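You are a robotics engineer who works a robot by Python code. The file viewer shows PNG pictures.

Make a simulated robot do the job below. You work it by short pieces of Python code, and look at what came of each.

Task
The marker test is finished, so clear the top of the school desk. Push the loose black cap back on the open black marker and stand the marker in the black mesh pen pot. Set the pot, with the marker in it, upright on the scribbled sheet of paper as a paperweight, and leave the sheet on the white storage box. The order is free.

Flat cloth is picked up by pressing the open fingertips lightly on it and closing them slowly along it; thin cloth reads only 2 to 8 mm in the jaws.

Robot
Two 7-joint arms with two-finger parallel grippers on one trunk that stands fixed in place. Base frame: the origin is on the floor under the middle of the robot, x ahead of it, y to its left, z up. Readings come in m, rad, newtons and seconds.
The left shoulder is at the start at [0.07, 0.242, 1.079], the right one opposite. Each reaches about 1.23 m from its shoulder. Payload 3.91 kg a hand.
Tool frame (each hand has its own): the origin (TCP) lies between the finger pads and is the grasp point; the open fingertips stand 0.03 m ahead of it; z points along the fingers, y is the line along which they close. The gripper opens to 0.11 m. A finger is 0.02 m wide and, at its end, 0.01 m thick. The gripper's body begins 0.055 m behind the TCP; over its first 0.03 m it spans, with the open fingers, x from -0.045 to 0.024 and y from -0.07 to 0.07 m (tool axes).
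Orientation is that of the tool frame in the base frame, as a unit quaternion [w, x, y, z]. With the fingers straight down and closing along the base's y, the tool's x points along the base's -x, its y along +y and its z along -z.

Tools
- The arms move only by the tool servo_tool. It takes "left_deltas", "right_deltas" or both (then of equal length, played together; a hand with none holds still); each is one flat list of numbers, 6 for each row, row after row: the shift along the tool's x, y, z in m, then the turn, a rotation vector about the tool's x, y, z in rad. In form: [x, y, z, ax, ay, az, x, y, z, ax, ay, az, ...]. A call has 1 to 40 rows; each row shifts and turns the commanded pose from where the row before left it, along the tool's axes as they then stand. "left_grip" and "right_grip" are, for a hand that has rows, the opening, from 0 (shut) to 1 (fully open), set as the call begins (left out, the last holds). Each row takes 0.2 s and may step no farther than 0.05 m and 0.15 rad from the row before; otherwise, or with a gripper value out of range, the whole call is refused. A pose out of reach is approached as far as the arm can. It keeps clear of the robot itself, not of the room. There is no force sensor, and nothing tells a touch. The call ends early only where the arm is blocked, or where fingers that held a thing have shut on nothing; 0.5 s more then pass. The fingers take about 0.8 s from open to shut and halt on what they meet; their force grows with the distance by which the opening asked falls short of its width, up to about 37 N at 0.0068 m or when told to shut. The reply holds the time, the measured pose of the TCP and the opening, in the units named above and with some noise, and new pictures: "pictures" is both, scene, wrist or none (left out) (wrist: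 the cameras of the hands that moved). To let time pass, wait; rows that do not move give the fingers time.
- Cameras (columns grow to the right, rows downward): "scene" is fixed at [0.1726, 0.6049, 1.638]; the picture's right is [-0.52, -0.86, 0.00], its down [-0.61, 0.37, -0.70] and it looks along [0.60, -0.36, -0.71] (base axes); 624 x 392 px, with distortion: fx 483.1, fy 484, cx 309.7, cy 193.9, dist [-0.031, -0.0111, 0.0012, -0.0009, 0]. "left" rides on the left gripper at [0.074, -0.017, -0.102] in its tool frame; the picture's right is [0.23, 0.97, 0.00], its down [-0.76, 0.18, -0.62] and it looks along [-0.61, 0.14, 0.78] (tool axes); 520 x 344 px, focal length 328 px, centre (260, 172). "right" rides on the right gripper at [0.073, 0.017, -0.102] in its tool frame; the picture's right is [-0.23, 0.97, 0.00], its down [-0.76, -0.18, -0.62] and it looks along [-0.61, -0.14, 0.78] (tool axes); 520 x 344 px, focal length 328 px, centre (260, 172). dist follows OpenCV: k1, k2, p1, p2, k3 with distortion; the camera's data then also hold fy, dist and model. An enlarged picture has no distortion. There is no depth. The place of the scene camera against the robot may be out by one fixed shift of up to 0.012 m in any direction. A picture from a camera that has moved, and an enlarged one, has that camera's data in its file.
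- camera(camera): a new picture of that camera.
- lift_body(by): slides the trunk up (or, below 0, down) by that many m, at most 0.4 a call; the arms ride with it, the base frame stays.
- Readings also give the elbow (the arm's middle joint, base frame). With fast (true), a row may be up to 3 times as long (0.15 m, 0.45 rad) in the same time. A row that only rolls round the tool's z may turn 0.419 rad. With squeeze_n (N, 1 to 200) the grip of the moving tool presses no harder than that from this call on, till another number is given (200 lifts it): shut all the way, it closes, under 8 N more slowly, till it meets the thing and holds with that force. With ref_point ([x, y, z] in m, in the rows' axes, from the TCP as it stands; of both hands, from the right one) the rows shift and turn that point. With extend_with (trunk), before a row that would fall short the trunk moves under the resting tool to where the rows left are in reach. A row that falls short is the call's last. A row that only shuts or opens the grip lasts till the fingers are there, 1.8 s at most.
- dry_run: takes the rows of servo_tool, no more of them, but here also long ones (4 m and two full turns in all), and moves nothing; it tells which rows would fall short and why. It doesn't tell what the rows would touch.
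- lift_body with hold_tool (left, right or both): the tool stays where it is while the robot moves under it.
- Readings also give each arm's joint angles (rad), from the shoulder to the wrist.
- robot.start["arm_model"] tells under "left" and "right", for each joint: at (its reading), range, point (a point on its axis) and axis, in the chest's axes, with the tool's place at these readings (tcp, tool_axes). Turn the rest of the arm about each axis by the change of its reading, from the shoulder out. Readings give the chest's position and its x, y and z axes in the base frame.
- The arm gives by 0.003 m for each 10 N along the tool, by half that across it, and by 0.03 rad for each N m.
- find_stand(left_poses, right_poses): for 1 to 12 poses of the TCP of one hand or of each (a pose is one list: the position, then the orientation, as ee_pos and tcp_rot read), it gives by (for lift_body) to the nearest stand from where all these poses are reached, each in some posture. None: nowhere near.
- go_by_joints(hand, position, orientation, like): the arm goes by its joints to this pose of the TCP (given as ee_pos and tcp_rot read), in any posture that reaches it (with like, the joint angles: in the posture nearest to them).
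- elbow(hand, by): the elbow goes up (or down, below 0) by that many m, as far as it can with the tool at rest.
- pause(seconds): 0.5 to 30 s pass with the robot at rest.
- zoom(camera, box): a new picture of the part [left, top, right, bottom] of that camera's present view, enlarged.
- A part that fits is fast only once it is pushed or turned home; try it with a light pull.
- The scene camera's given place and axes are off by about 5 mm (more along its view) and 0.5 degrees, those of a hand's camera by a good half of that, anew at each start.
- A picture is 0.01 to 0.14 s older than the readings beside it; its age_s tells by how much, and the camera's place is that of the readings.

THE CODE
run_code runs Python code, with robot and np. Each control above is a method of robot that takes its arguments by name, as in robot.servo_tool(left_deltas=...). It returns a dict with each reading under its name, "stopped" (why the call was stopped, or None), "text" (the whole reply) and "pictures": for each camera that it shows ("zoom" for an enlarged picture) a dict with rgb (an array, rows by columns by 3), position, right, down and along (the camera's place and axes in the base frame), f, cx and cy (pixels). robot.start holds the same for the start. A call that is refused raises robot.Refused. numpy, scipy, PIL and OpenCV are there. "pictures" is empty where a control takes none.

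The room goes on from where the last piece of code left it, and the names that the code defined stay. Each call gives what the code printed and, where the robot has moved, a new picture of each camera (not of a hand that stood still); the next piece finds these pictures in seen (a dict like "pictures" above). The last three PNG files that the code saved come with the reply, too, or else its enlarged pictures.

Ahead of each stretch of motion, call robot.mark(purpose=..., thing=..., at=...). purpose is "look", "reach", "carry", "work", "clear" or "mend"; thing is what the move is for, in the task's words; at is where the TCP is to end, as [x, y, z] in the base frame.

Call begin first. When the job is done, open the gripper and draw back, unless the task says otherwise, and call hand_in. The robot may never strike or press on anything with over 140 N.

Request:
begin()

```text
The code runs in /workdir/runs/start0.
t: 0.0
left_ee_pos: [0.4304, 0.6294, 1.1545]
left_tcp_rot: [-0.001, 0.001, 1.0, -0.001]
left_grip_width: 0.1099
left_joint angles: [0.639, 2.15, -0.424, 2.093, 2.107, -1.578, 0.223]
left_elbow: [-0.073, 0.7054, 1.3275]
right_ee_pos: [0.8139, 0.1434, 1.2031]
right_tcp_rot: [0.001, 0.0, 1.0, 0.0]
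right_grip_width: 0.11
right_joint angles: [1.799, 0.131, -1.274, 1.251, -1.452, 1.943, -1.965]
right_elbow: [0.5931, -0.2771, 1.2113]
trunk travel left (down, up): [-0.524, 0.416]
chest position: [0.0078, 0.0046, 1.078]
chest axes: [[1.0, 0.0004, -0.0071], [-0.0004, 1.0, -0.0047], [0.0071, 0.0047, 1.0]]
at 0 s; pictures: scene, right, left
```

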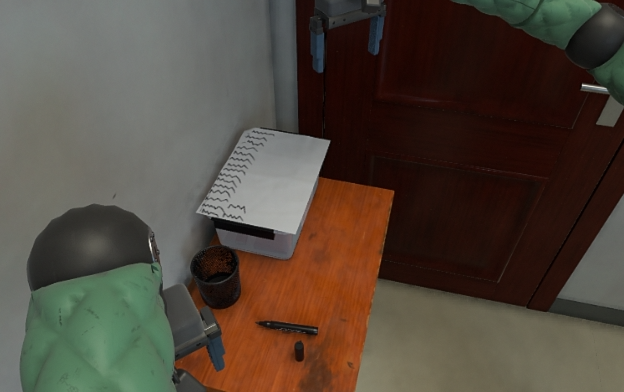

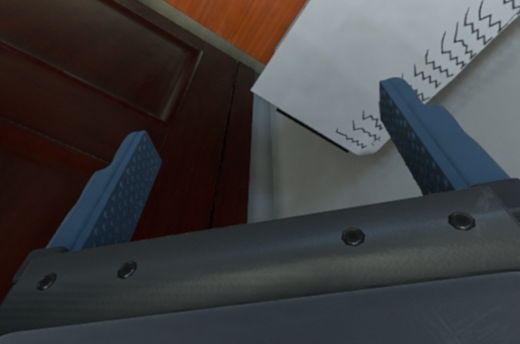

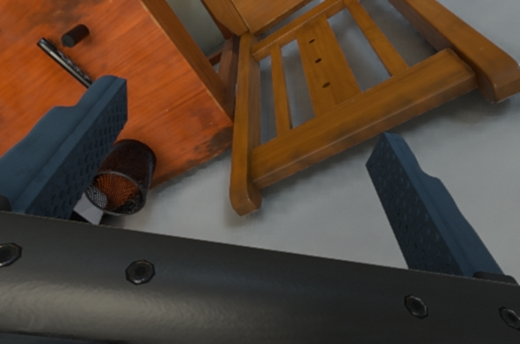

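```python
import json
from PIL import Image
S=robot.start
print(S.keys())
for k,v in S['pictures'].items():
    print(k,{a:(b if a!='rgb' else b.shape) for a,b in v.items()})
print(S['arm_model'])
def sv(p,n,sc=1):
    im=Image.fromarray(p['rgb'] if isinstance(p,dict) else p)
    if sc!=1: im=im.resize((int(im.width*sc),int(im.height*sc)),Image.LANCZOS)
    im.save(n)
z1=robot.zoom(camera='scene',box=[235,290,355,380])['pictures']['zoom'];sv(z1,'z1.png')
z2=robot.zoom(camera='scene',box=[160,110,410,320])['pictures']['zoom'];sv(z2,'z2.png')
z3=robot.zoom(camera='left',box=[0,0,180,120])['pictures']['zoom'];sv(z3,'z3.png')
for z in (z1,z2,z3): print({a:(b if a!='rgb' else b.shape) for a,b in z.items()})
```

```text
dict_keys(['stopped', 'text', 't', 'left_ee_pos', 'left_tcp_rot', 'left_grip_width', 'left_joint angles', 'left_elbow', 'right_ee_pos', 'right_tcp_rot', 'right_grip_width', 'right_joint angles', 'right_elbow', 'trunk travel left (down, up)', 'chest position', 'chest axes', 'pictures', 'arm_model'])
scene {'position': array([0.1726, 0.6049, 1.638 ]), 'right': array([-0.5184, -0.8551,  0.    ]), 'down': array([-0.6077,  0.3684, -0.7036]), 'along': array([ 0.6016, -0.3647, -0.7106]), 'f': 483.1, 'cx': 309.7, 'cy': 193.9, 'fy': 484.0, 'dist': array([-0.031 , -0.0111,  0.0012, -0.0009,  0.    ]), 'model': 'radial', 'age_s': 0.112, 'rgb': (392, 624, 3)}
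right {'position': array([0.7402, 0.1606, 1.3045]), 'right': array([ 0.2271,  0.9738, -0.0031]), 'down': array([ 0.7629, -0.1759,  0.6222]), 'along': array([ 0.6053, -0.1436, -0.7829]), 'f': 328.3, 'cx': 260.0, 'cy': 172.0, 'age_s': 0.026, 'rgb': (344, 520, 3)}
left {'position': array([0.3574, 0.6125, 1.2589]), 'right': array([-2.281e-01,  9.737e-01, -6.000e-04]), 'down': array([0.7626, 0.179 , 0.6217]), 'along': array([ 0.6054,  0.1413, -0.7833]), 'f': 328.3, 'cx': 260.0, 'cy': 172.0, 'age_s': 0.034, 'rgb': (344, 520, 3)}
{'left': {'at': [0.63897, 2.15094, -0.42412, 2.09352, 2.10626, -1.57778, 0.2241], 'range': [[-1.15192, 2.96706], [-0.40143, 2.56563], [-2.56563, 2.56563], [0.03491, 2.51327], [-2.86234, 2.86234], [-2.00713, 2.00713], [-3.00197, 3.00197]], 'point': [[0.0623, 0.1508, 0.0019], [0.0623, 0.2374, 0.0023], [0.0088, 0.3728, 0.0739], [-0.0815, 0.6969, 0.2513], [0.0809, 0.6925, 0.2735], [0.4119, 0.6171, 0.2795], [0.4126, 0.6176, 0.2246]], 'axis': [[0.0, -1.0, -0.0047], [0.7984, -0.0028, 0.6021], [0.3301, -0.8343, -0.4416], [0.1304, 0.5036, -0.854], [-0.9749, 0.2221, -0.0179], [-0.2219, -0.975, -0.0115], [-0.0131, -0.0088, 0.9999]], 'slides': [False, False, False, False, False, False, False], 'tcp': [0.4144, 0.6187, 0.0896], 'tool_axes': [[-0.9999, -0.0003, -0.0131], [-0.0004, 1.0, 0.0088], [0.0131, 0.0088, -0.9999]]}, 'right': {'at': [1.79943, 0.13003, -1.27392, 1.2514, -1.45176, 1.94185, -1.96437], 'range': [[-1.15192, 2.96706], [-0.40143, 2.56563], [-2.56563, 2.56563], [0.03491, 2.51327], [-2.86234, 2.86234], [-2.00713, 2.00713], [-3.00197, 3.00197]], 'point': [[0.0623, -0.1609, 0.0004], [0.0623, -0.2476, 0.0], [0.2188, -0.2688, 0.0375], [0.5857, -0.2831, 0.1367], [0.6753, -0.1618, 0.201], [0.795, 0.1294, 0.328], [0.7957, 0.1299, 0.2731]], 'axis': [[0.0, -1.0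, -0.0047], [0.2336, 0.0046, -0.9723], [0.9641, -0.1307, 0.231], [-0.2602, -0.2944, 0.9196], [0.3524, 0.8577, 0.3744], [-0.9235, 0.3835, -0.0094], [0.0136, 0.0081, -0.9999]], 'slides': [False, False, False, False, False, False, False], 'tcp': [0.7975, 0.1309, 0.1381], 'tool_axes': [[-0.9999, 0.0, -0.0136], [-0.0001, 1.0, 0.0081], [0.0136, 0.0081, -0.9999]]}}
{'position': array([0.1726, 0.6049, 1.638 ]), 'right': array([-0.5184, -0.8551,  0.    ]), 'down': array([-0.6077,  0.3684, -0.7036]), 'along': array([ 0.6016, -0.3647, -0.7106]), 'f': 2071.6, 'cx': 374.9, 'cy': -411.5, 'age_s': 0.112, 'rgb': (388, 624, 3)}
{'position': array([0.1726, 0.6049, 1.638 ]), 'right': array([-0.5184, -0.8551,  0.    ]), 'down': array([-0.6077,  0.3684, -0.7036]), 'along': array([ 0.6016, -0.3647, -0.7106]), 'f': 891.8, 'cx': 357.6, 'cy': 155.2, 'age_s': 0.112, 'rgb': (388, 624, 3)}
{'position': array([0.3574, 0.6125, 1.2589]), 'right': array([-2.281e-01,  9.737e-01, -6.000e-04]), 'down': array([0.7626, 0.179 , 0.6217]), 'along': array([ 0.6054,  0.1413, -0.7833]), 'f': 941.2, 'cx': 745.3, 'cy': 493.1, 'age_s': 0.034, 'rgb': (344, 520, 3)}
at 0 s; pictures: z1.png, z2.png, z3.png
```

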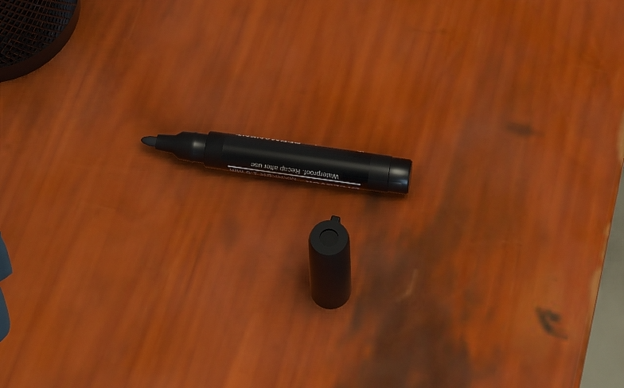

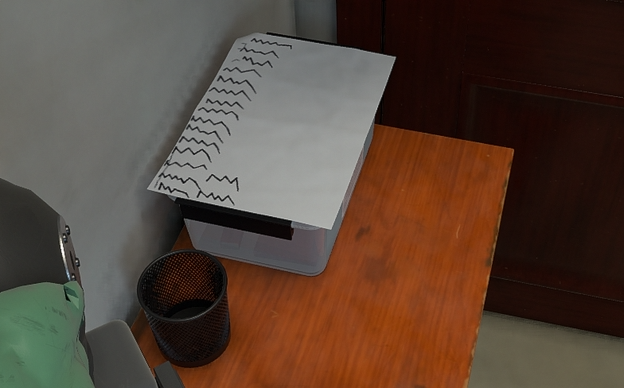

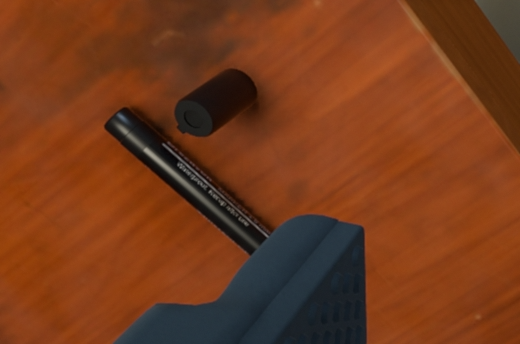

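```python
import cv2
from scipy.spatial.transform import Rotation as Rot
np.set_printoptions(precision=4,suppress=True)
def ray(p,u,v):
    if 'dist' in p:
        K=np.array([[p['f'],0,p['cx']],[0,p['fy'],p['cy']],[0,0,1.]])
        x,y=cv2.undistortPoints(np.array([[[u,v]]],float),K,p['dist'])[0,0]
    else: x,y=(u-p['cx'])/p['f'],(v-p['cy'])/p['f']
    d=p['along']+x*p['right']+y*p['down']
    return np.array(p['position']),d/np.linalg.norm(d)
def onz(p,u,v,z):
    o,d=ray(p,u,v); return o+d*(z-o[2])/d[2]
def tri(*obs):
    A=np.zeros((3,3));b=np.zeros(3);rs=[ray(*o) for o in obs]
    for o,d in rs:
        M=np.eye(3)-np.outer(d,d);A+=M;b+=M@o
    x=np.linalg.solve(A,b)
    return x,[round(float(np.linalg.norm(np.cross(x-o,d))),4) for o,d in rs]
def proj(p,X):
    X=np.asarray(X,float)-p['position']
    x=X@p['right']/(X@p['along']);y=X@p['down']/(X@p['along'])
    if 'dist' in p:
        k1,k2,p1,p2,k3=p['dist'];r=x*x+y*y;s=1+k1*r+k2*r*r
        x,y=x*s+2*p1*x*y+p2*(r+2*x*x),y*s+p1*(r+2*y*y)+2*p2*x*y
    return np.stack([p['cx']+p['f']*x,p['cy']+p.get('fy',p['f'])*y],-1)
def zoom(c,box,n,sc=1):
    z=robot.zoom(camera=c,box=box)['pictures']['zoom'];sv(z,n,sc);return z
print('cap top',tri((z1,329,237),(z3,192,119)))
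print('cap nub',tri((z1,335,217),(z3,181,131)))
print('marker butt',tri((z1,410,176),(z3,114,118)))
a1=zoom('scene',[275,330,325,370],'a1.png',1.5)
a2=zoom('left',[50,15,100,55],'a2.png',1.5)
a3=zoom('left',[60,120,200,240],'a3.png',1.5)
for z in (a1,a2,a3): print(z['f'],z['rgb'].shape)
```

```text
cap top (array([0.5364, 0.4066, 0.8367]), [0.0002, 0.0002])
cap nub (array([0.5454, 0.3985, 0.8312]), [0.0002, 0.0002])
marker butt (array([0.5613, 0.351 , 0.7967]), [0.0, 0.0])
4665.4 (388, 624, 3)
2823.6 (344, 520, 3)
941.2 (344, 520, 3)
at 0 s; pictures: a1.png, a2.png, a3.png
```

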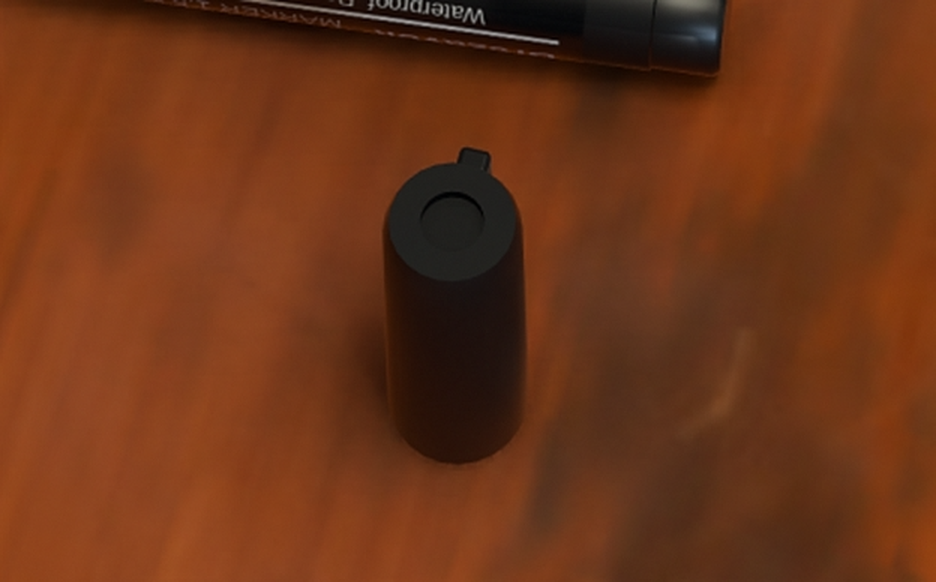

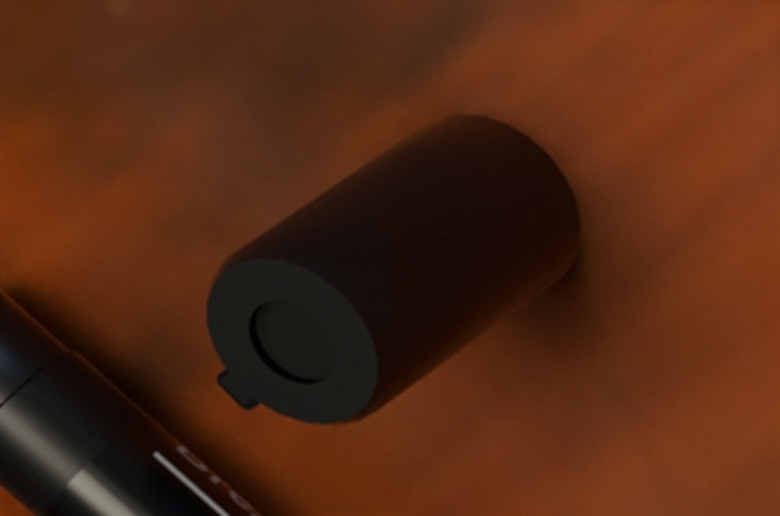

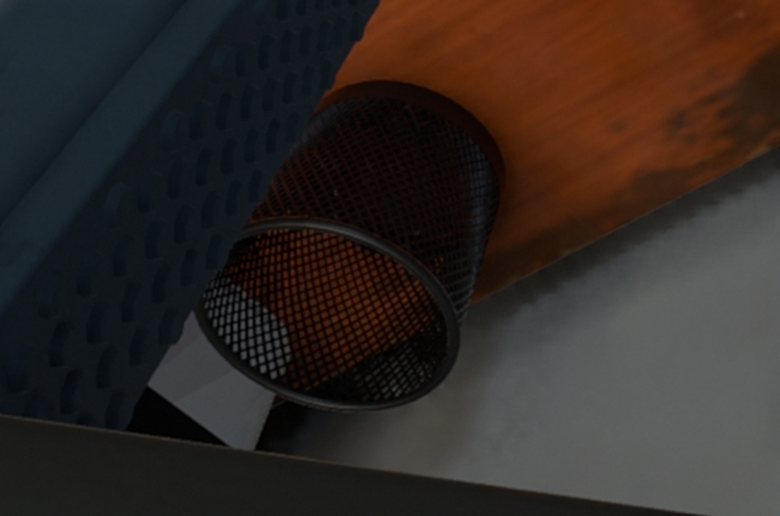

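```python
ct,e=tri((a1,452/1.5,221/1.5),(a2,292/1.5,341/1.5));print('cap top',ct,e)
print('cap bottom', tri((a1,456/1.5,405/1.5),(a2,503/1.5,197/1.5)))
# desk marks
print('speck',tri((z1,452,376),(z3,144,45)))
b1=zoom('scene',[175,235,265,315],'b1.png',1.5)
b2=zoom('right',[220,0,520,200],'b2.png',1.5)
b3=zoom('scene',[185,115,345,265],'b3.png',1.5)
```

```text
cap top [0.5368 0.4065 0.8355] [0.0002, 0.0002]
cap bottom (array([0.536 , 0.4072, 0.7886]), [0.0002, 0.0002])
speck (array([0.4879, 0.3905, 0.8281]), [0.023, 0.023])
at 0 s; pictures: b1.png, b2.png, b3.png
```

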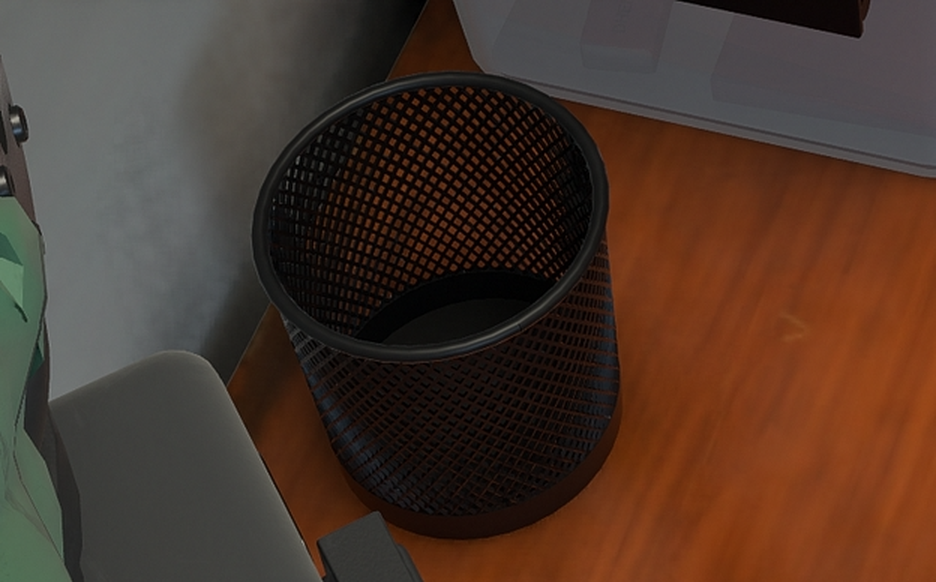

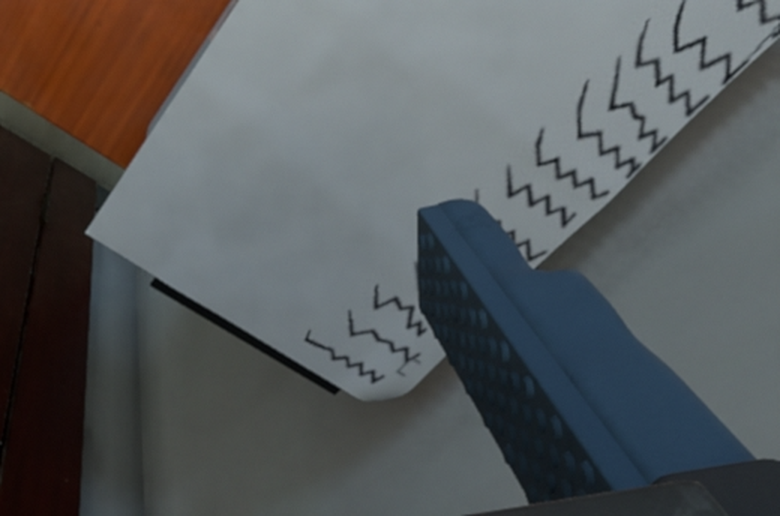

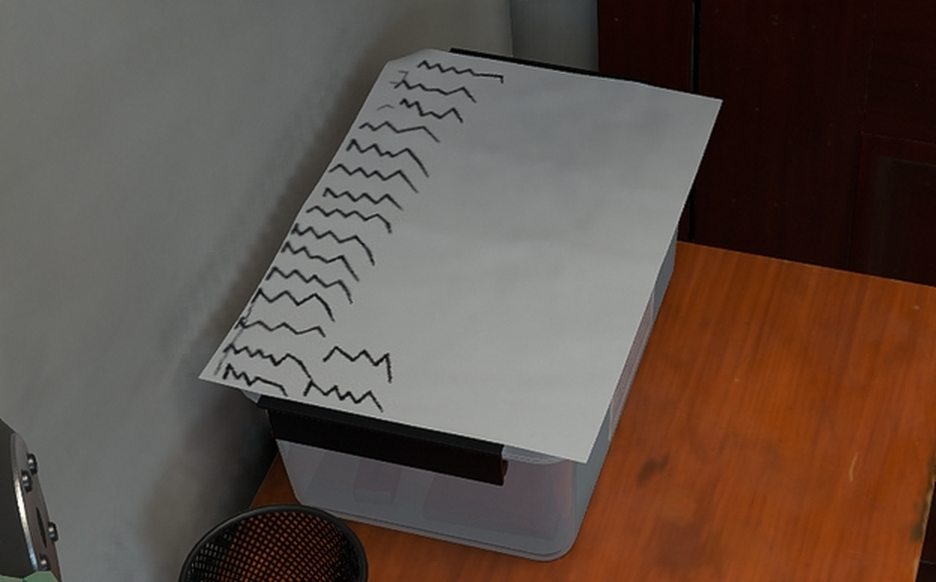

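```python
k=1.5
print('sheet far corner',tri((b3,722/k,100/k),(b2,85/k,233/k)))
print('scribble end',tri((b3,502/k,76/k),(b2,306/k,338/k)))
print('scribble end2',tri((b3,475/k,101/k),(b2,351/k,310/k)))
print('scribble end3',tri((b3,463/k,121/k),(b2,377/k,286/k)))
print('scr 6',tri((b3,417/k,191/k),(b2,509/k,165/k)))
from scipy.optimize import least_squares
def fitcirc(obs,x0):
    def res(x):
        r=[]
        for p,pts in obs:
            for u,v in pts:
                q=onz(p,u,v,x[2]); r.append(np.hypot(q[0]-x[0],q[1]-x[1])-x[3])
        return r
    s=least_squares(res,x0);return s.x,np.abs(s.fun).max()
r1=np.array([(262,235),(285,160),(350,105),(450,78),(540,100),(598,175),(580,260),(520,325),(420,355),(330,335),(280,295)])/k
r2=np.array([(205,320),(240,240),(300,222),(370,243),(430,290),(453,345),(425,390),(360,406),(290,392),(235,360)])/k
print('rim',fitcirc([(b1,r1),(a3,r2)],[.7,.48,.88,.045]))
ZT=0.787
for n,u,v in [('tip',142,140),('butt',410,176),('shoulder',208,149)]: print(n,onz(z1,u,v,ZT+.009))
sc=S['pictures']['scene']
for n,u,v in [('far corner',394,190),('edge',355,390),('faredge',320,177),('walledge',191,286),('walledge2',215,238)]: print(n,onz(sc,u,v,ZT))
L=S['pictures']['left']
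for n,u,v in [('corner near',234,122),('nearedge',140,0),('corner',232,148),('walledge',150,188)]: print(n,onz(L,u,v,ZT))
for zz in(0.92,):
  for u,v in [(722,100),(586,463),(199,378),(410,45)]: print('sheet',onz(b3,u/k,v/k,zz))
for u,v in [(305,505),(560,558)]: print('box bottom',onz(b3,u/k,v/k,ZT))
for u,v in [(350,485),(400,527),(470,538),(560,510),(615,440)]: print('pot bottom',onz(b1,u/k,v/k,ZT))
```

```text
sheet far corner (array([0.905 , 0.107 , 0.9227]), [0.0023, 0.0023])
scribble end (array([0.9911, 0.2076, 0.9223]), [0.0011, 0.0011])
scribble end2 (array([0.9808, 0.2318, 0.9202]), [0.001, 0.001])
scribble end3 (array([0.9708, 0.2457, 0.9179]), [0.0006, 0.0006])
scr 6 (array([0.9154, 0.3025, 0.9303]), [0.0007, 0.0007])
rim (array([0.7485, 0.4708, 0.8771, 0.0447]), np.float64(0.0016217232471596107))
tip [0.6397 0.445  0.796 ]
butt [0.5616 0.3508 0.796 ]
shoulder [0.6202 0.4216 0.796 ]
far corner [ 0.7955 -0.0194  0.787 ]
edge [0.4333 0.3527 0.787 ]
faredge [0.9315 0.1139 0.787 ]
walledge [0.7906 0.5203 0.787 ]
walledge2 [0.8843 0.4254 0.787 ]
corner near [0.6301 0.6323 0.787 ]
nearedge [0.4805 0.4813 0.787 ]
corner [0.6815 0.6382 0.787 ]
walledge [0.8081 0.502  0.787 ]
sheet [0.9057 0.1038 0.92  ]
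sheet [0.7012 0.3169 0.92  ]
sheet [0.855 0.46  0.92 ]
sheet [1.0524 0.241  0.92  ]
box bottom [0.856  0.4183 0.787 ]
box bottom [0.7464 0.311  0.787 ]
pot bottom [0.7413 0.5121 0.787 ]
pot bottom [0.7216 0.5054 0.787 ]
pot bottom [0.7084 0.4903 0.787 ]
pot bottom [0.7036 0.4653 0.787 ]
pot bottom [0.7162 0.4425 0.787 ]
at 0 s; pictures: none, as the robot has not moved
```

```python
for u,v in [(380,278),(530,307)]: print('door',onz(sc,u,v,0))
last=dict(S)
def q2R(q): return Rot.from_quat([q[1],q[2],q[3],q[0]]).as_matrix()
def R2q(R):
    q=Rot.from_matrix(R).as_quat(); return [float(q[3]),float(q[0]),float(q[1]),float(q[2])]
def pose(h,r=None):
    r=r or last
    return np.array(r[h+'_ee_pos'],float),q2R(r[h+'_tcp_rot'])
R0=np.diag([-1.,1,-1])
def Rz(d): return Rot.from_euler('z',d,degrees=True).as_matrix()
def Ry(d): return Rot.from_euler('y',d,degrees=True).as_matrix()
def Rx(d): return Rot.from_euler('x',d,degrees=True).as_matrix()
def down(yaw,tilt=0): return Rz(yaw)@Ry(-tilt)@R0
from scipy.interpolate import CubicSpline,PchipInterpolator
def dense(wps,v=0.04,w=0.12):
    # smooth path through waypoints, parametrised by the rows it needs
    P=np.array([p for p,_ in wps]);Rb=wps[0][1]
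    W=np.array([Rot.from_matrix(R@Rb.T).as_rotvec() for _,R in wps])
    s=np.r_[0,np.cumsum(np.maximum(np.maximum(np.linalg.norm(np.diff(P,axis=0),axis=1)/v,np.linalg.norm(np.diff(W,axis=0),axis=1)/w),1e-4))]
    f=PchipInterpolator(s,np.c_[P,W]);t=np.linspace(0,s[-1],400);X=f(t)
    c=np.r_[0,np.cumsum(np.maximum(np.maximum(np.linalg.norm(np.diff(X[:,:3],axis=0),axis=1)/v,np.linalg.norm(np.diff(X[:,3:],axis=0),axis=1)/w),1e-9))]
    def at(u):
        x=f(np.interp(u*c[-1],c,t));return x[:3],Rot.from_rotvec(x[3:]).as_matrix()@Rb
    return at,c[-1]
def prof(n):
    r=min(3,max(1,n//2));sp=np.array([min(1,(i+.7)/r,(n-i-.3)/r) for i in range(n)]);return np.r_[0,np.cumsum(sp)/sp.sum()]
def torows(ps):
    o=[]
    for (p,R),(p2,R2) in zip(ps[:-1],ps[1:]): o+=list(R.T@(p2-p))+list(Rot.from_matrix(R.T@R2).as_rotvec())
    return [float(x) for x in o]
def plan(left=None,right=None,v=0.04,w=0.12,n=None):
    D={h:dense([pose(h)]+[(np.array(p,float),R) for p,R in wp],v,w) for h,wp in(('left',left),('right',right)) if wp}
    Lm=max(d[1] for d in D.values())
    if n is None:
        n=max(1,int(np.ceil(Lm)))
        while np.diff(prof(n)).max()*Lm>1.05: n+=1
    return {h+'_deltas':torows([d[0](u) for u in prof(n)]) for h,d in D.items()}
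def show(r):
    print('stopped',r['stopped'],'t',r['t'])
    for h in('left','right'): print(h,r[h+'_ee_pos'],r[h+'_tcp_rot'],'w',r[h+'_grip_width'],'elbow',r[h+'_elbow'],'q',r[h+'_joint angles'])
def servo(**kw):
    global last
    r=robot.servo_tool(**kw);last=r;show(r);return r
def move(left=None,right=None,v=0.04,w=0.12,n=None,**kw): return servo(**plan(left,right,v,w,n),**kw)
def dry(left=None,right=None):
    kw={h+'_deltas':torows([pose(h)]+[(np.array(p,float),R) for p,R in wp]) for h,wp in(('left',left),('right',right)) if wp}
    print(robot.dry_run(**kw)['text'])
Rcap=down(-25,15); Rmk=down(50,0)
RmL=Rx(-40)@down(0,15); RmR=down(90,50)
print(RmL@np.array([np.sin(np.radians(15)),0,np.cos(np.radians(15))]),RmR[:,0])
dry(left=[([.53,.41,.91],Rcap),([.533,.408,.83],Rcap),([.54,.54,1.03],RmL),([.58,.44,1.0],RmL),([.745,.467,1.06],down(45,15)),([.745,.467,.88],down(45,15)),([.745,.467,1.05],down(45,15)),([.875,.28,1.02],down(45,15))])
dry(right=[([.60,.18,1.02],Rmk),([.59,.385,.82],Rmk),([.58,.37,.92],RmR)])
```

```text
door [ 0.9991 -0.2314  0.    ]
door [ 0.5832 -0.6507  0.    ]
[ 0.     -0.6428 -0.766 ] [-0.     -0.6428 -0.766 ]
left hand would fall short: row 8 (row 8: the arm would meet the other arm; short by 0.009 m and 0.0 rad; the last pose is in reach with the trunk moved by 0.05 m; with extend_with the robot looks for a place from which the rows are in reach)
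every row is in reach
at 0 s; pictures: scene
```

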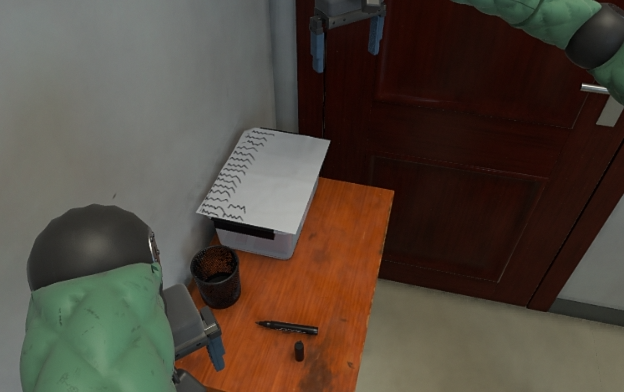

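```python
robot.mark(purpose='reach',thing='loose black cap',at=[0.533,0.408,0.835])
r=move(left=[([.532,.409,.915],Rcap)],right=[([.62,.20,1.0],Rmk)],left_grip=0.5,right_grip=0.45,pictures='both')
P1=r['pictures']
for c in('left','right','scene'): print(c,proj(P1[c],ct),proj(P1[c],[0.5616,0.3508,.796]),proj(P1[c],[0.6397,0.445,.796]))
```

```text
stopped None t 3.5
left [0.5328, 0.4099, 0.9167] [0.127, 0.21, 0.969, -0.028] w 0.055 elbow [0.1376, 0.7751, 0.9899] q [0.339, 1.388, -0.182, 2.398, 1.452, -1.569, 0.431]
right [0.6201, 0.1988, 1.0027] [-0.004, -0.423, 0.906, 0.001] w 0.0491 elbow [0.6034, -0.3069, 1.1573] q [1.714, 0.185, -1.489, 1.799, -1.41, 1.641, -2.391]
left [266.2347  51.9093] [199.2683  62.1143] [336.2521 125.286 ]
right [499.5468 103.2178] [420.9091  71.7922] [414.337  169.3206]
scene [298.953  345.3747] [317.8086 330.9922] [255.4508 322.5878]
at 4 s; pictures: scene, right, left
```

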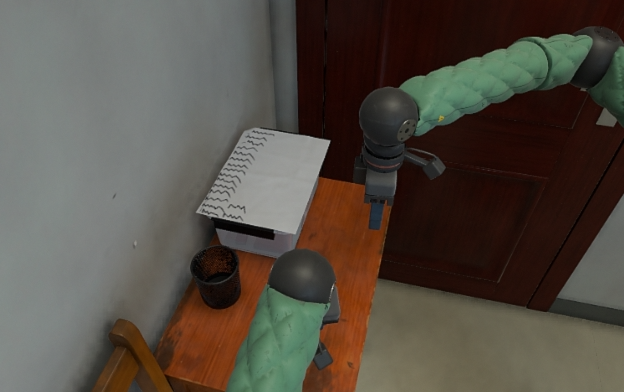

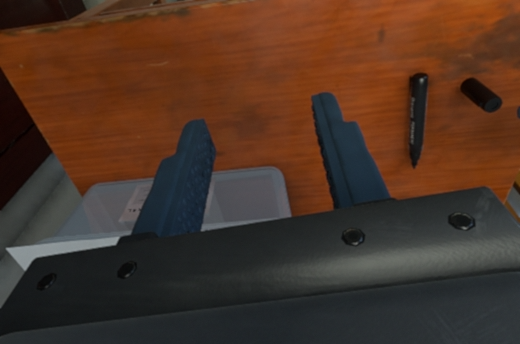

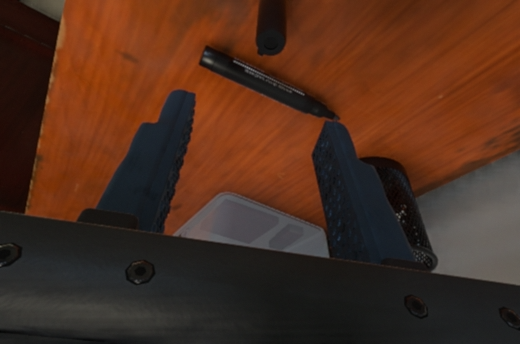

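```python
c1=zoom('left',[180,0,360,130],'c1.png',1.5)
c2=zoom('right',[370,60,520,180],'c2.png',1.5)
c3=zoom('scene',[330,160,430,240],'c3.png',1.5)
```

```text
at 4 s; pictures: c1.png, c2.png, c3.png
```

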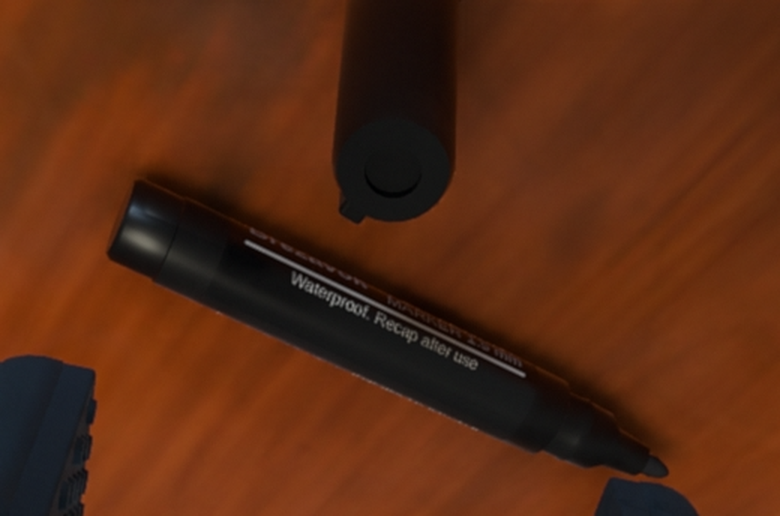

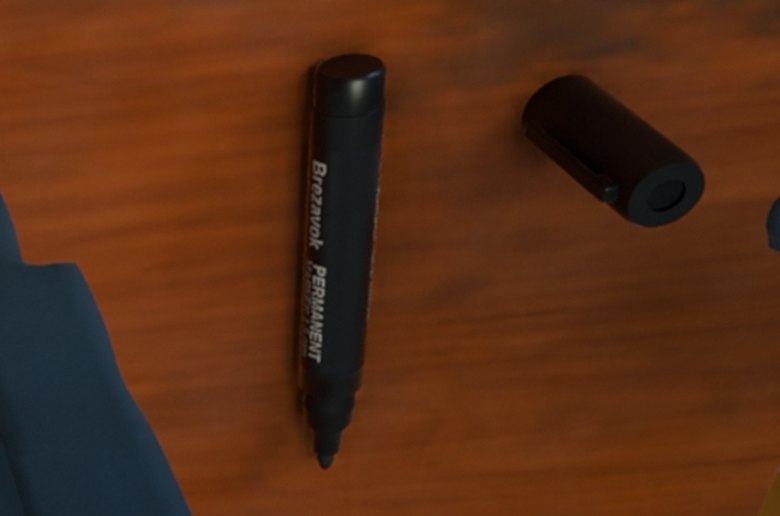

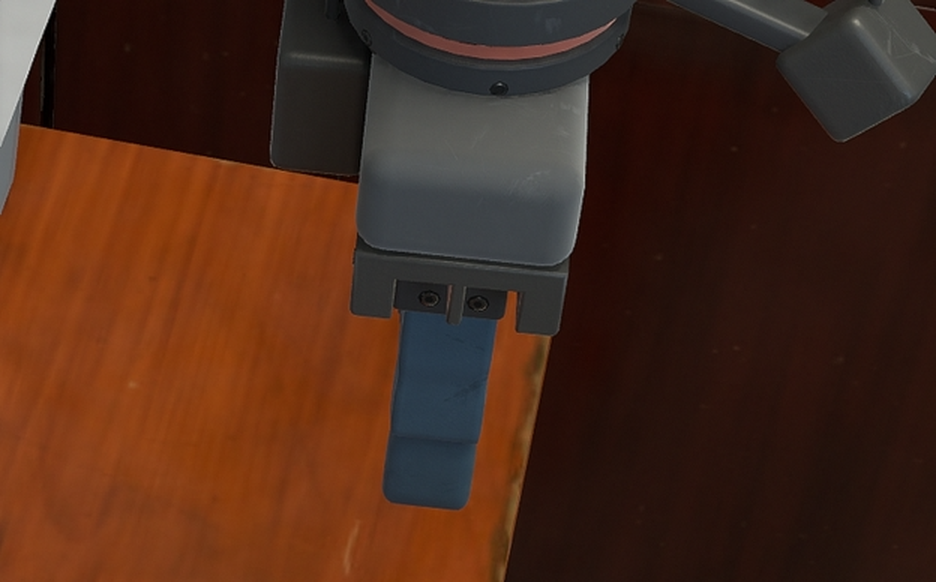

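```python
o1=(c1,392/k,168/k);o2=(c2,666/k,195/k);o3=(a2,292/k,341/k);o4=(a1,452/k,221/k)
print('cap',tri(o1,o2),tri(o1,o3),tri(o2,o3),tri(o1,o2,o3),sep='\n')
ct=tri(o1,o2,o3)[0]
tip,e=tri((c1,668/k,472/k),(c2,325/k,469/k));print('tip',tip,e)
butt,e=tri((c1,123/k,218/k),(c2,351/k,67/k));print('butt',butt,e,np.linalg.norm(tip-butt),np.degrees(np.arctan2(*(tip-butt)[1::-1])))
print('clip',tri((c1,351/k,212/k),(c2,610/k,196/k)))
zc=(tip[2]+butt[2])/2
d=(tip-butt)/np.linalg.norm(tip-butt)
for n,pa,pb in[('body',(410,300),(380,378)),('shoulder',(570,384),(540,451)),('neck',(612,415),(590,467)),('neck2',(618,432),(603,465)),('nib',(650,452),(641,474))]:
    A=onz(c1,pa[0]/k,pa[1]/k,zc);B=onz(c1,pb[0]/k,pb[1]/k,zc);print(n,np.linalg.norm(A-B),((A+B)/2-butt)@d)
print('cap dia',np.linalg.norm(onz(c1,333/k,160/k,ct[2]-.003)-onz(c1,455/k,160/k,ct[2]-.003)))
for z in np.arange(.78,.80,.002): print(round(z,3),proj(c2,[ct[0],ct[1],z])*k,proj(a2,[ct[0],ct[1],z])*k)
print(proj(c2,ct)*k,proj(a2,ct)*k)
def overlay(p,curves,n,sc=1.5,g=0.6):
    im=(255*(p['rgb']/255.)**g).astype(np.uint8);im=cv2.resize(im,None,fx=sc,fy=sc,interpolation=cv2.INTER_CUBIC)
    for c in curves:
        for u,v in proj(p,np.atleast_2d(c))*sc: cv2.circle(im,(int(round(u)),int(round(v))),1,(0,255,0),-1)
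    Image.fromarray(im).save(n)
def circ(c,r,ax=(0,0,1),n=36):
    ax=np.array(ax,float);ax/=np.linalg.norm(ax);e1=np.cross(ax,[1,0.1,0]);e1/=np.linalg.norm(e1);e2=np.cross(ax,e1);t=np.linspace(0,2*np.pi,n,endpoint=False)
    return np.array(c)+r*(np.outer(np.cos(t),e1)+np.outer(np.sin(t),e2))
overlay(c2,[circ(ct,.0085),circ([ct[0],ct[1],.787],.0093)],'o2.png')
def fingers(h,r=None):
    p,R=pose(h,r);w=(r or last)[h+'_grip_width']/2
    return [p+np.array([[x,s*w,z] for x in(-.01,0,.01) for z in np.arange(-.02,.0301,.005) for s in(-1,1)])@R.T]
overlay(P1['left'],fingers('left'),'o1.png',2)
overlay(P1['right'],fingers('right'),'o3.png',2)
```

```text
cap
(array([0.5388, 0.4097, 0.8273]), [0.0024, 0.0024])
(array([0.5335, 0.4088, 0.8368]), [0.0026, 0.0026])
(array([0.5395, 0.4056, 0.8328]), [0.0017, 0.0017])
(array([0.5382, 0.4072, 0.8305]), [0.0036, 0.0029, 0.0028])
tip [0.6404 0.4493 0.7896] [0.0011, 0.0011]
butt [0.5621 0.3545 0.7915] [0.0028, 0.0028] 0.12297666944020147 50.443039021310824
clip (array([0.5461, 0.402 , 0.8253]), [0.0024, 0.0024])
body 0.019817647684821853 0.053521533275074175
shoulder 0.01871373521322802 0.09173173671262015
neck 0.014864098165317287 0.10361361580443838
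neck2 0.009573247538463439 0.10653744379161773
nib 0.006449268112943019 0.11532788077796081
cap dia 0.017281070054485675
0.78 [554.9052  87.0801] [537.5925 197.6032]
0.782 [559.0944  90.4143] [529.8558 202.8961]
0.784 [563.3227  93.7798] [522.0654 208.2256]
0.786 [567.5909  97.177 ] [514.221  213.5922]
0.788 [571.8994 100.6062] [506.3218 218.9962]
0.79 [576.2488 104.068 ] [498.3674 224.438 ]
0.792 [580.6397 107.5628] [490.3571 229.9181]
0.794 [585.0727 111.0912] [482.2904 235.4367]
0.796 [589.5483 114.6535] [474.1666 240.9944]
0.798 [594.0673 118.2503] [465.9852 246.5915]
0.8 [598.6303 121.8821] [457.7454 252.2285]
[674.2821 182.0953] [324.1805 343.6036]
at 4 s; pictures: o2.png, o1.png, o3.png
```

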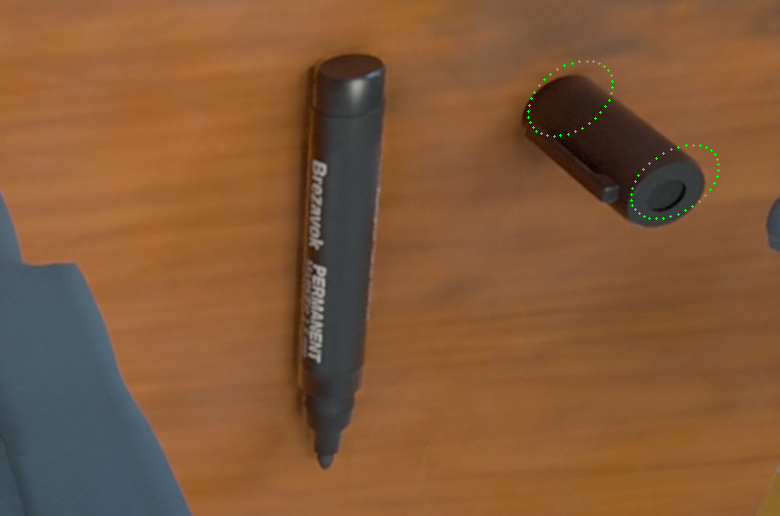

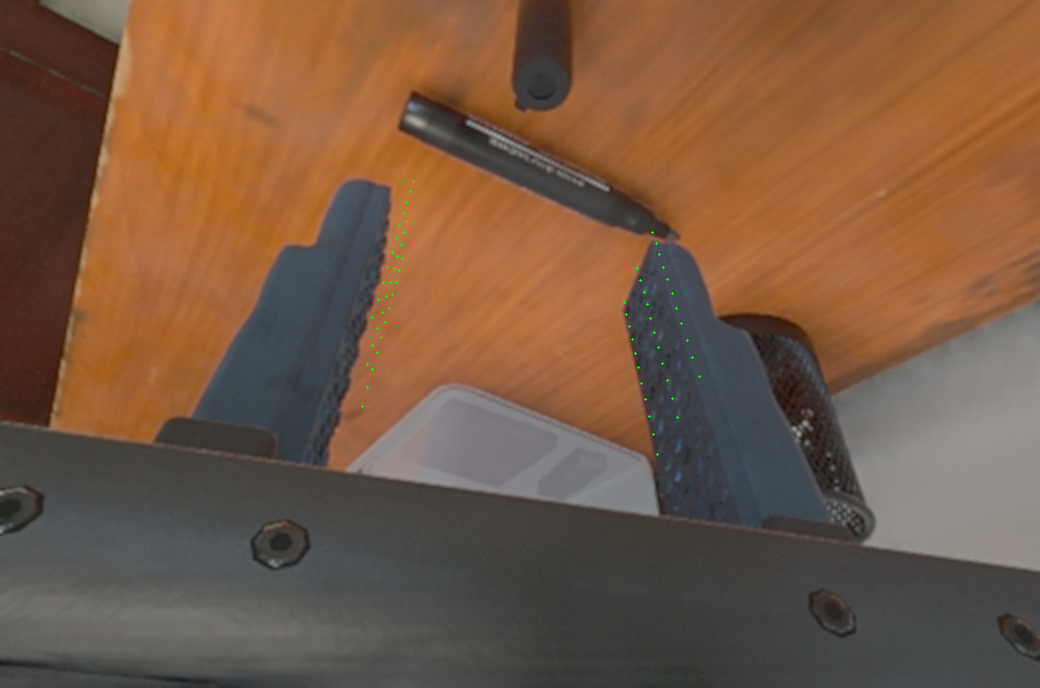

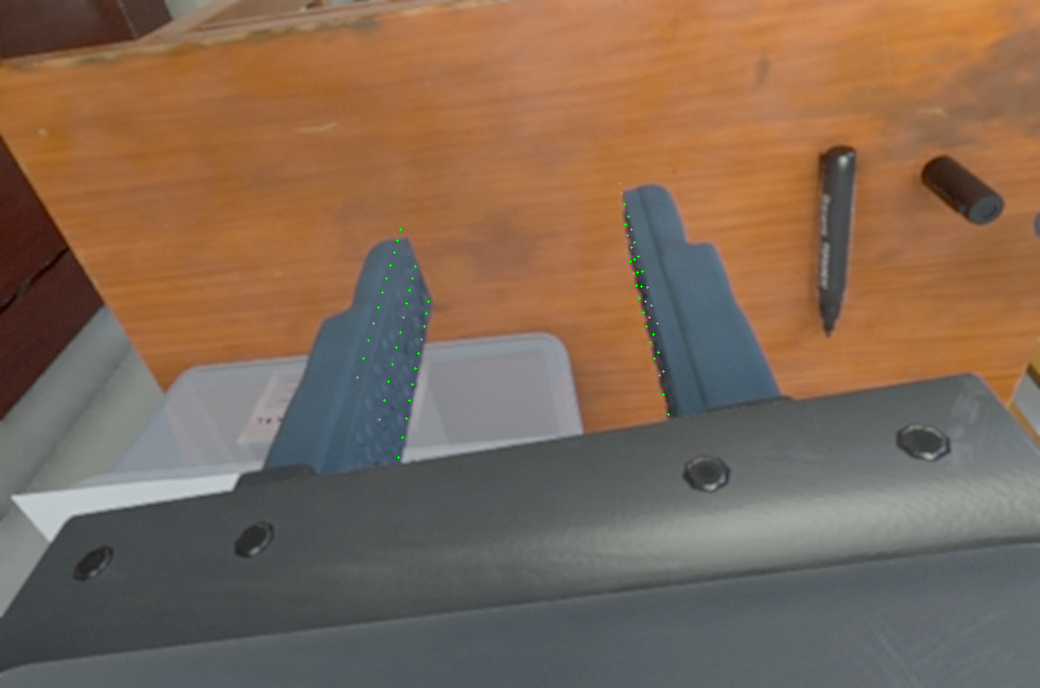

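```python
R1=dict(last)
def hp(h,r): return pose(h,r)
for p,c,r_ in[(z1,'scene',None),(z2,'scene',None),(a1,'scene',None),(b1,'scene',None),(b3,'scene',None),(c3,'scene',None),(sc,'scene',None),(z3,'left',S),(a2,'left',S),(a3,'left',S),(S['pictures']['left'],'left',S),(S['pictures']['right'],'right',S),(b2,'right',S),(c1,'left',R1),(c2,'right',R1),(P1['left'],'left',R1),(P1['right'],'right',R1)]:
    p['cam']=c
CAL={c:np.zeros(6) for c in('left','right','scene')}
def fix(p,cal=None,cam=None):
    e=(cal or CAL)[cam or p['cam']];A=np.c_[p['right'],p['down'],p['along']];q=dict(p)
    q['position']=p['position']+A@e[:3];B=A@Rot.from_rotvec(e[3:]).as_matrix()
    q['right'],q['down'],q['along']=B.T;return q
def intool(p,h,r_):
    t,R=pose(h,r_);q=dict(p);q['position']=R.T@(p['position']-t)
    for a in('right','down','along'): q[a]=R.T@p[a]
    return q
TL=intool(P1['left'],'left',R1);TR=intool(P1['right'],'right',R1)
print(TL['position'],TR['position'],intool(S['pictures']['left'],'left',S)['position'],intool(S['pictures']['right'],'right',S)['position'])
pts={'cap':[o1,o2,o3,o4],'tip':[(c1,668/k,472/k),(c2,325/k,469/k),(z1,141,140)],
'butt':[(c1,123/k,218/k),(c2,351/k,67/k),(z1,409,176),(z3,116,119)],
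'clip':[(c1,351/k,212/k),(c2,610/k,196/k),(a2,237/k,390/k),(a1,475/k,157/k)],
'sh':[(b3,722/k,100/k),(b2,85/k,233/k),(P1['right'],6,247.5)],
's1':[(b3,502/k,76/k),(b2,306/k,338/k)],'s2':[(b3,475/k,101/k),(b2,351/k,310/k)],'s3':[(b3,463/k,121/k),(b2,377/k,286/k)],
'line':[(c1,246/k,241/k),(z1,360,184.5),(z3,163,144)]}
names=list(pts)
def res(x):
    cal={'left':x[:6],'right':x[6:12],'scene':x[12:18]};g=x[18:25];X=x[25:].reshape(-1,3);r=[]
    for c,(a,b) in{'left':(.002,.004),'right':(.002,.004),'scene':(.006,.007)}.items(): r+=list(cal[c][:3]/a)+list(cal[c][3:]/b)
    for n,Xi in zip(names,X):
        for p,u,v in pts[n]:
            q=fix(p,cal);dep=(Xi-q['position'])@q['along'];r+=list((proj(q,Xi)-[u,v])/p['f']*dep/(.0005+.0015*dep*(p['cam']!='scene')))
    xs,y1,y2,zs,fx_,fy_,fz_=g
    sc4=np.array([[xs,y,zs] for y in(-y2,-y1,y1,y2)])
    l,rr=fix(TL,cal),fix(TR,cal)
    r+=list(((proj(l,sc4)-np.array([(12,509),(280,544),(832,612),(1022,637)])/2)/1.0).ravel())
    r+=list(((proj(rr,sc4)-np.array([(93,563),(254,539),(706,473),(922,442)])/2)/1.0).ravel())
    for cam,w,uv in[(l,.055,[(194.5,93),(326,121.5)]),(rr,.0493,[(204,119.5),(312.5,96)]),(l,.11,[(127,80),(385,133)]),(rr,.11,[(145,131),(380,82)])]:
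        r+=list(((proj(cam,np.array([[fx_,s*(w/2+fy_),fz_] for s in(-1,1)]))-uv)/1.5).ravel())
    r+=[(fx_-.009)/.001,fy_/.001,(fz_-.028)/.0015,(xs-.024)/.002]
    t,R=pose('right',R1);q=fix(c3,cal);r+=list((proj(q,t+R@[0,.0246+.007,.029])-[425/k,507/k])/q['f']*.9/.0015)
    return np.array(r)
x0=np.r_[np.zeros(18),.024,.03,.055,-.06,.009,0,.028,np.concatenate([tri(*pts[n])[0] for n in names])]
s=least_squares(res,x0,x_scale=.001);x=s.x
print(s.cost,len(s.fun),np.abs(s.fun).max());print(x[:18].reshape(3,6),x[18:25])
CAL={'left':x[:6],'right':x[6:12],'scene':x[12:18]}
XP=dict(zip(names,x[25:].reshape(-1,3)));print(XP)
print('cap L+R',tri((fix(c1),)+o1[1:],(fix(c2),)+o2[1:]),onz(fix(c1),*o1[1:],XP['cap'][2]))
print('rim',fitcirc([(fix(b1),r1),(fix(a3),r2)],[.7,.48,.88,.045]))
ct=XP['cap']
overlay(fix(c2),[circ(ct,.008),circ([ct[0],ct[1],.783],.009)],'o2.png')
overlay(fix(a1),[circ(ct,.008),circ([ct[0],ct[1],.783],.009)],'o3.png')
overlay(fix(P1['left']),fingers('left'),'o1.png',2)
```

```text
[ 0.0749 -0.0187 -0.1037] [ 0.0738  0.0178 -0.101 ] [ 0.0732 -0.0173 -0.1042] [ 0.0735  0.0172 -0.1015]
26.867515600613917 110 4.133058664485416
[[ 0.0021 -0.0019  0.0068  0.0001  0.0011  0.0044]
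 [-0.0006  0.0023 -0.0083  0.0066 -0.0026 -0.0017]
 [-0.0034 -0.0015  0.0071 -0.0095 -0.0011 -0.0012]] [ 0.0241  0.0245  0.0445 -0.0657  0.0093  0.0008  0.0282]
{'cap': array([0.537 , 0.4111, 0.8293]), 'tip': array([0.639 , 0.4503, 0.7897]), 'butt': array([0.5612, 0.3566, 0.7904]), 'clip': array([0.5442, 0.4038, 0.8265]), 'sh': array([0.9118, 0.1055, 0.9032]), 's1': array([0.9997, 0.2097, 0.9047]), 's2': array([0.9874, 0.2349, 0.9044]), 's3': array([0.976 , 0.2492, 0.9031]), 'line': array([0.5679, 0.3778, 0.7926])}
cap L+R (array([0.5369, 0.4113, 0.8291]), [0.0003, 0.0003]) [0.5364 0.4112 0.8293]
rim (array([0.7422, 0.4767, 0.8773, 0.0439]), np.float64(0.0016649402004647873))
at 4 s; pictures: o2.png, o3.png, o1.png
```

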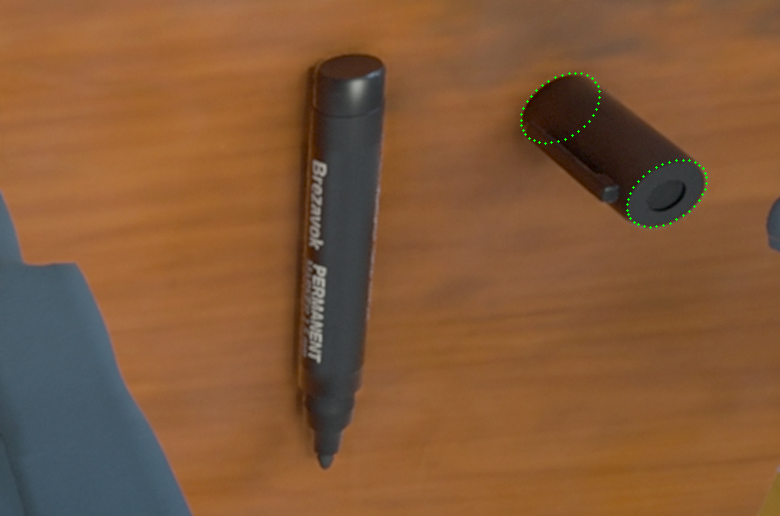

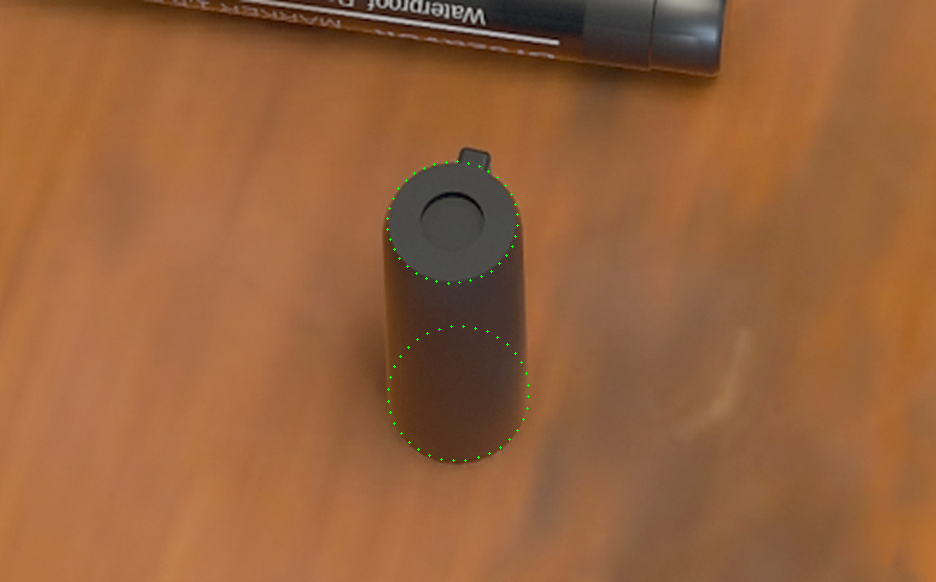

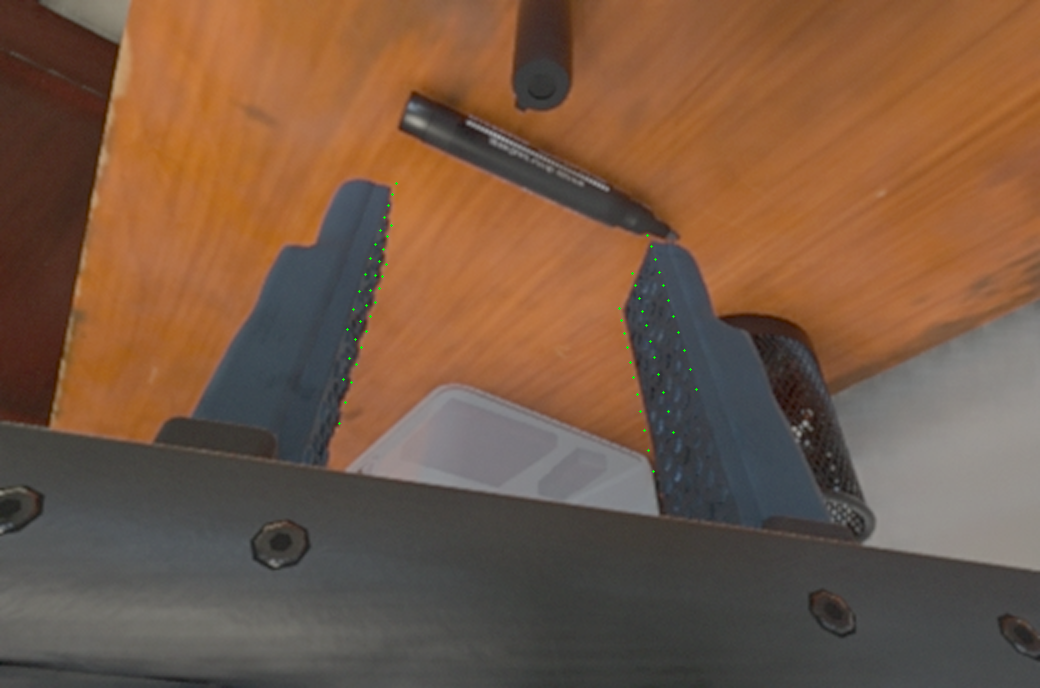

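```python
ZT=0.782
def tag(r):
    for c,p in r['pictures'].items(): p['cam']=c
    return r['pictures']
def zoom(c,box,n=None,sc=1.5,g=0.6):
    rr=robot.zoom(camera=c,box=[int(b) for b in box]);z=rr['pictures']['zoom'];z['cam']=c
    if n: sv((255*(z['rgb']/255.)**g).astype(np.uint8),n,sc)
    return z
robot.mark(purpose='reach',thing='loose black cap',at=[0.5335,0.4126,0.827])
r=move(left=[([.5335,.4126,.827],Rcap)],v=0.03,left_grip=0.4,pictures='both');P2=tag(r)
rr=robot.camera(camera='left');print(rr.keys())
d1=zoom('left',[160,60,380,220]);overlay(fix(d1),[circ(ct,.008),circ([ct[0],ct[1],.782],.009)]+fingers('left'),'d1.png')
d2=zoom('right',[430,60,520,130]);overlay(fix(d2),[circ(ct,.008)]+fingers('left'),'d2.png')
```

```text
stopped None t 5.0
left [0.5329, 0.4116, 0.8272] [0.127, 0.221, 0.967, -0.026] w 0.0441 elbow [0.1203, 0.7743, 0.9853] q [0.141, 1.398, -0.211, 2.386, 1.29, -1.408, 0.394]
right [0.6183, 0.199, 1.0017] [-0.004, -0.423, 0.906, 0.001] w 0.0491 elbow [0.6027, -0.3058, 1.1599] q [1.712, 0.185, -1.491, 1.801, -1.412, 1.639, -2.389]
dict_keys(['stopped', 'text', 'taken', 'pictures'])
at 5 s; pictures: scene, left, d1.png, d2.png
```

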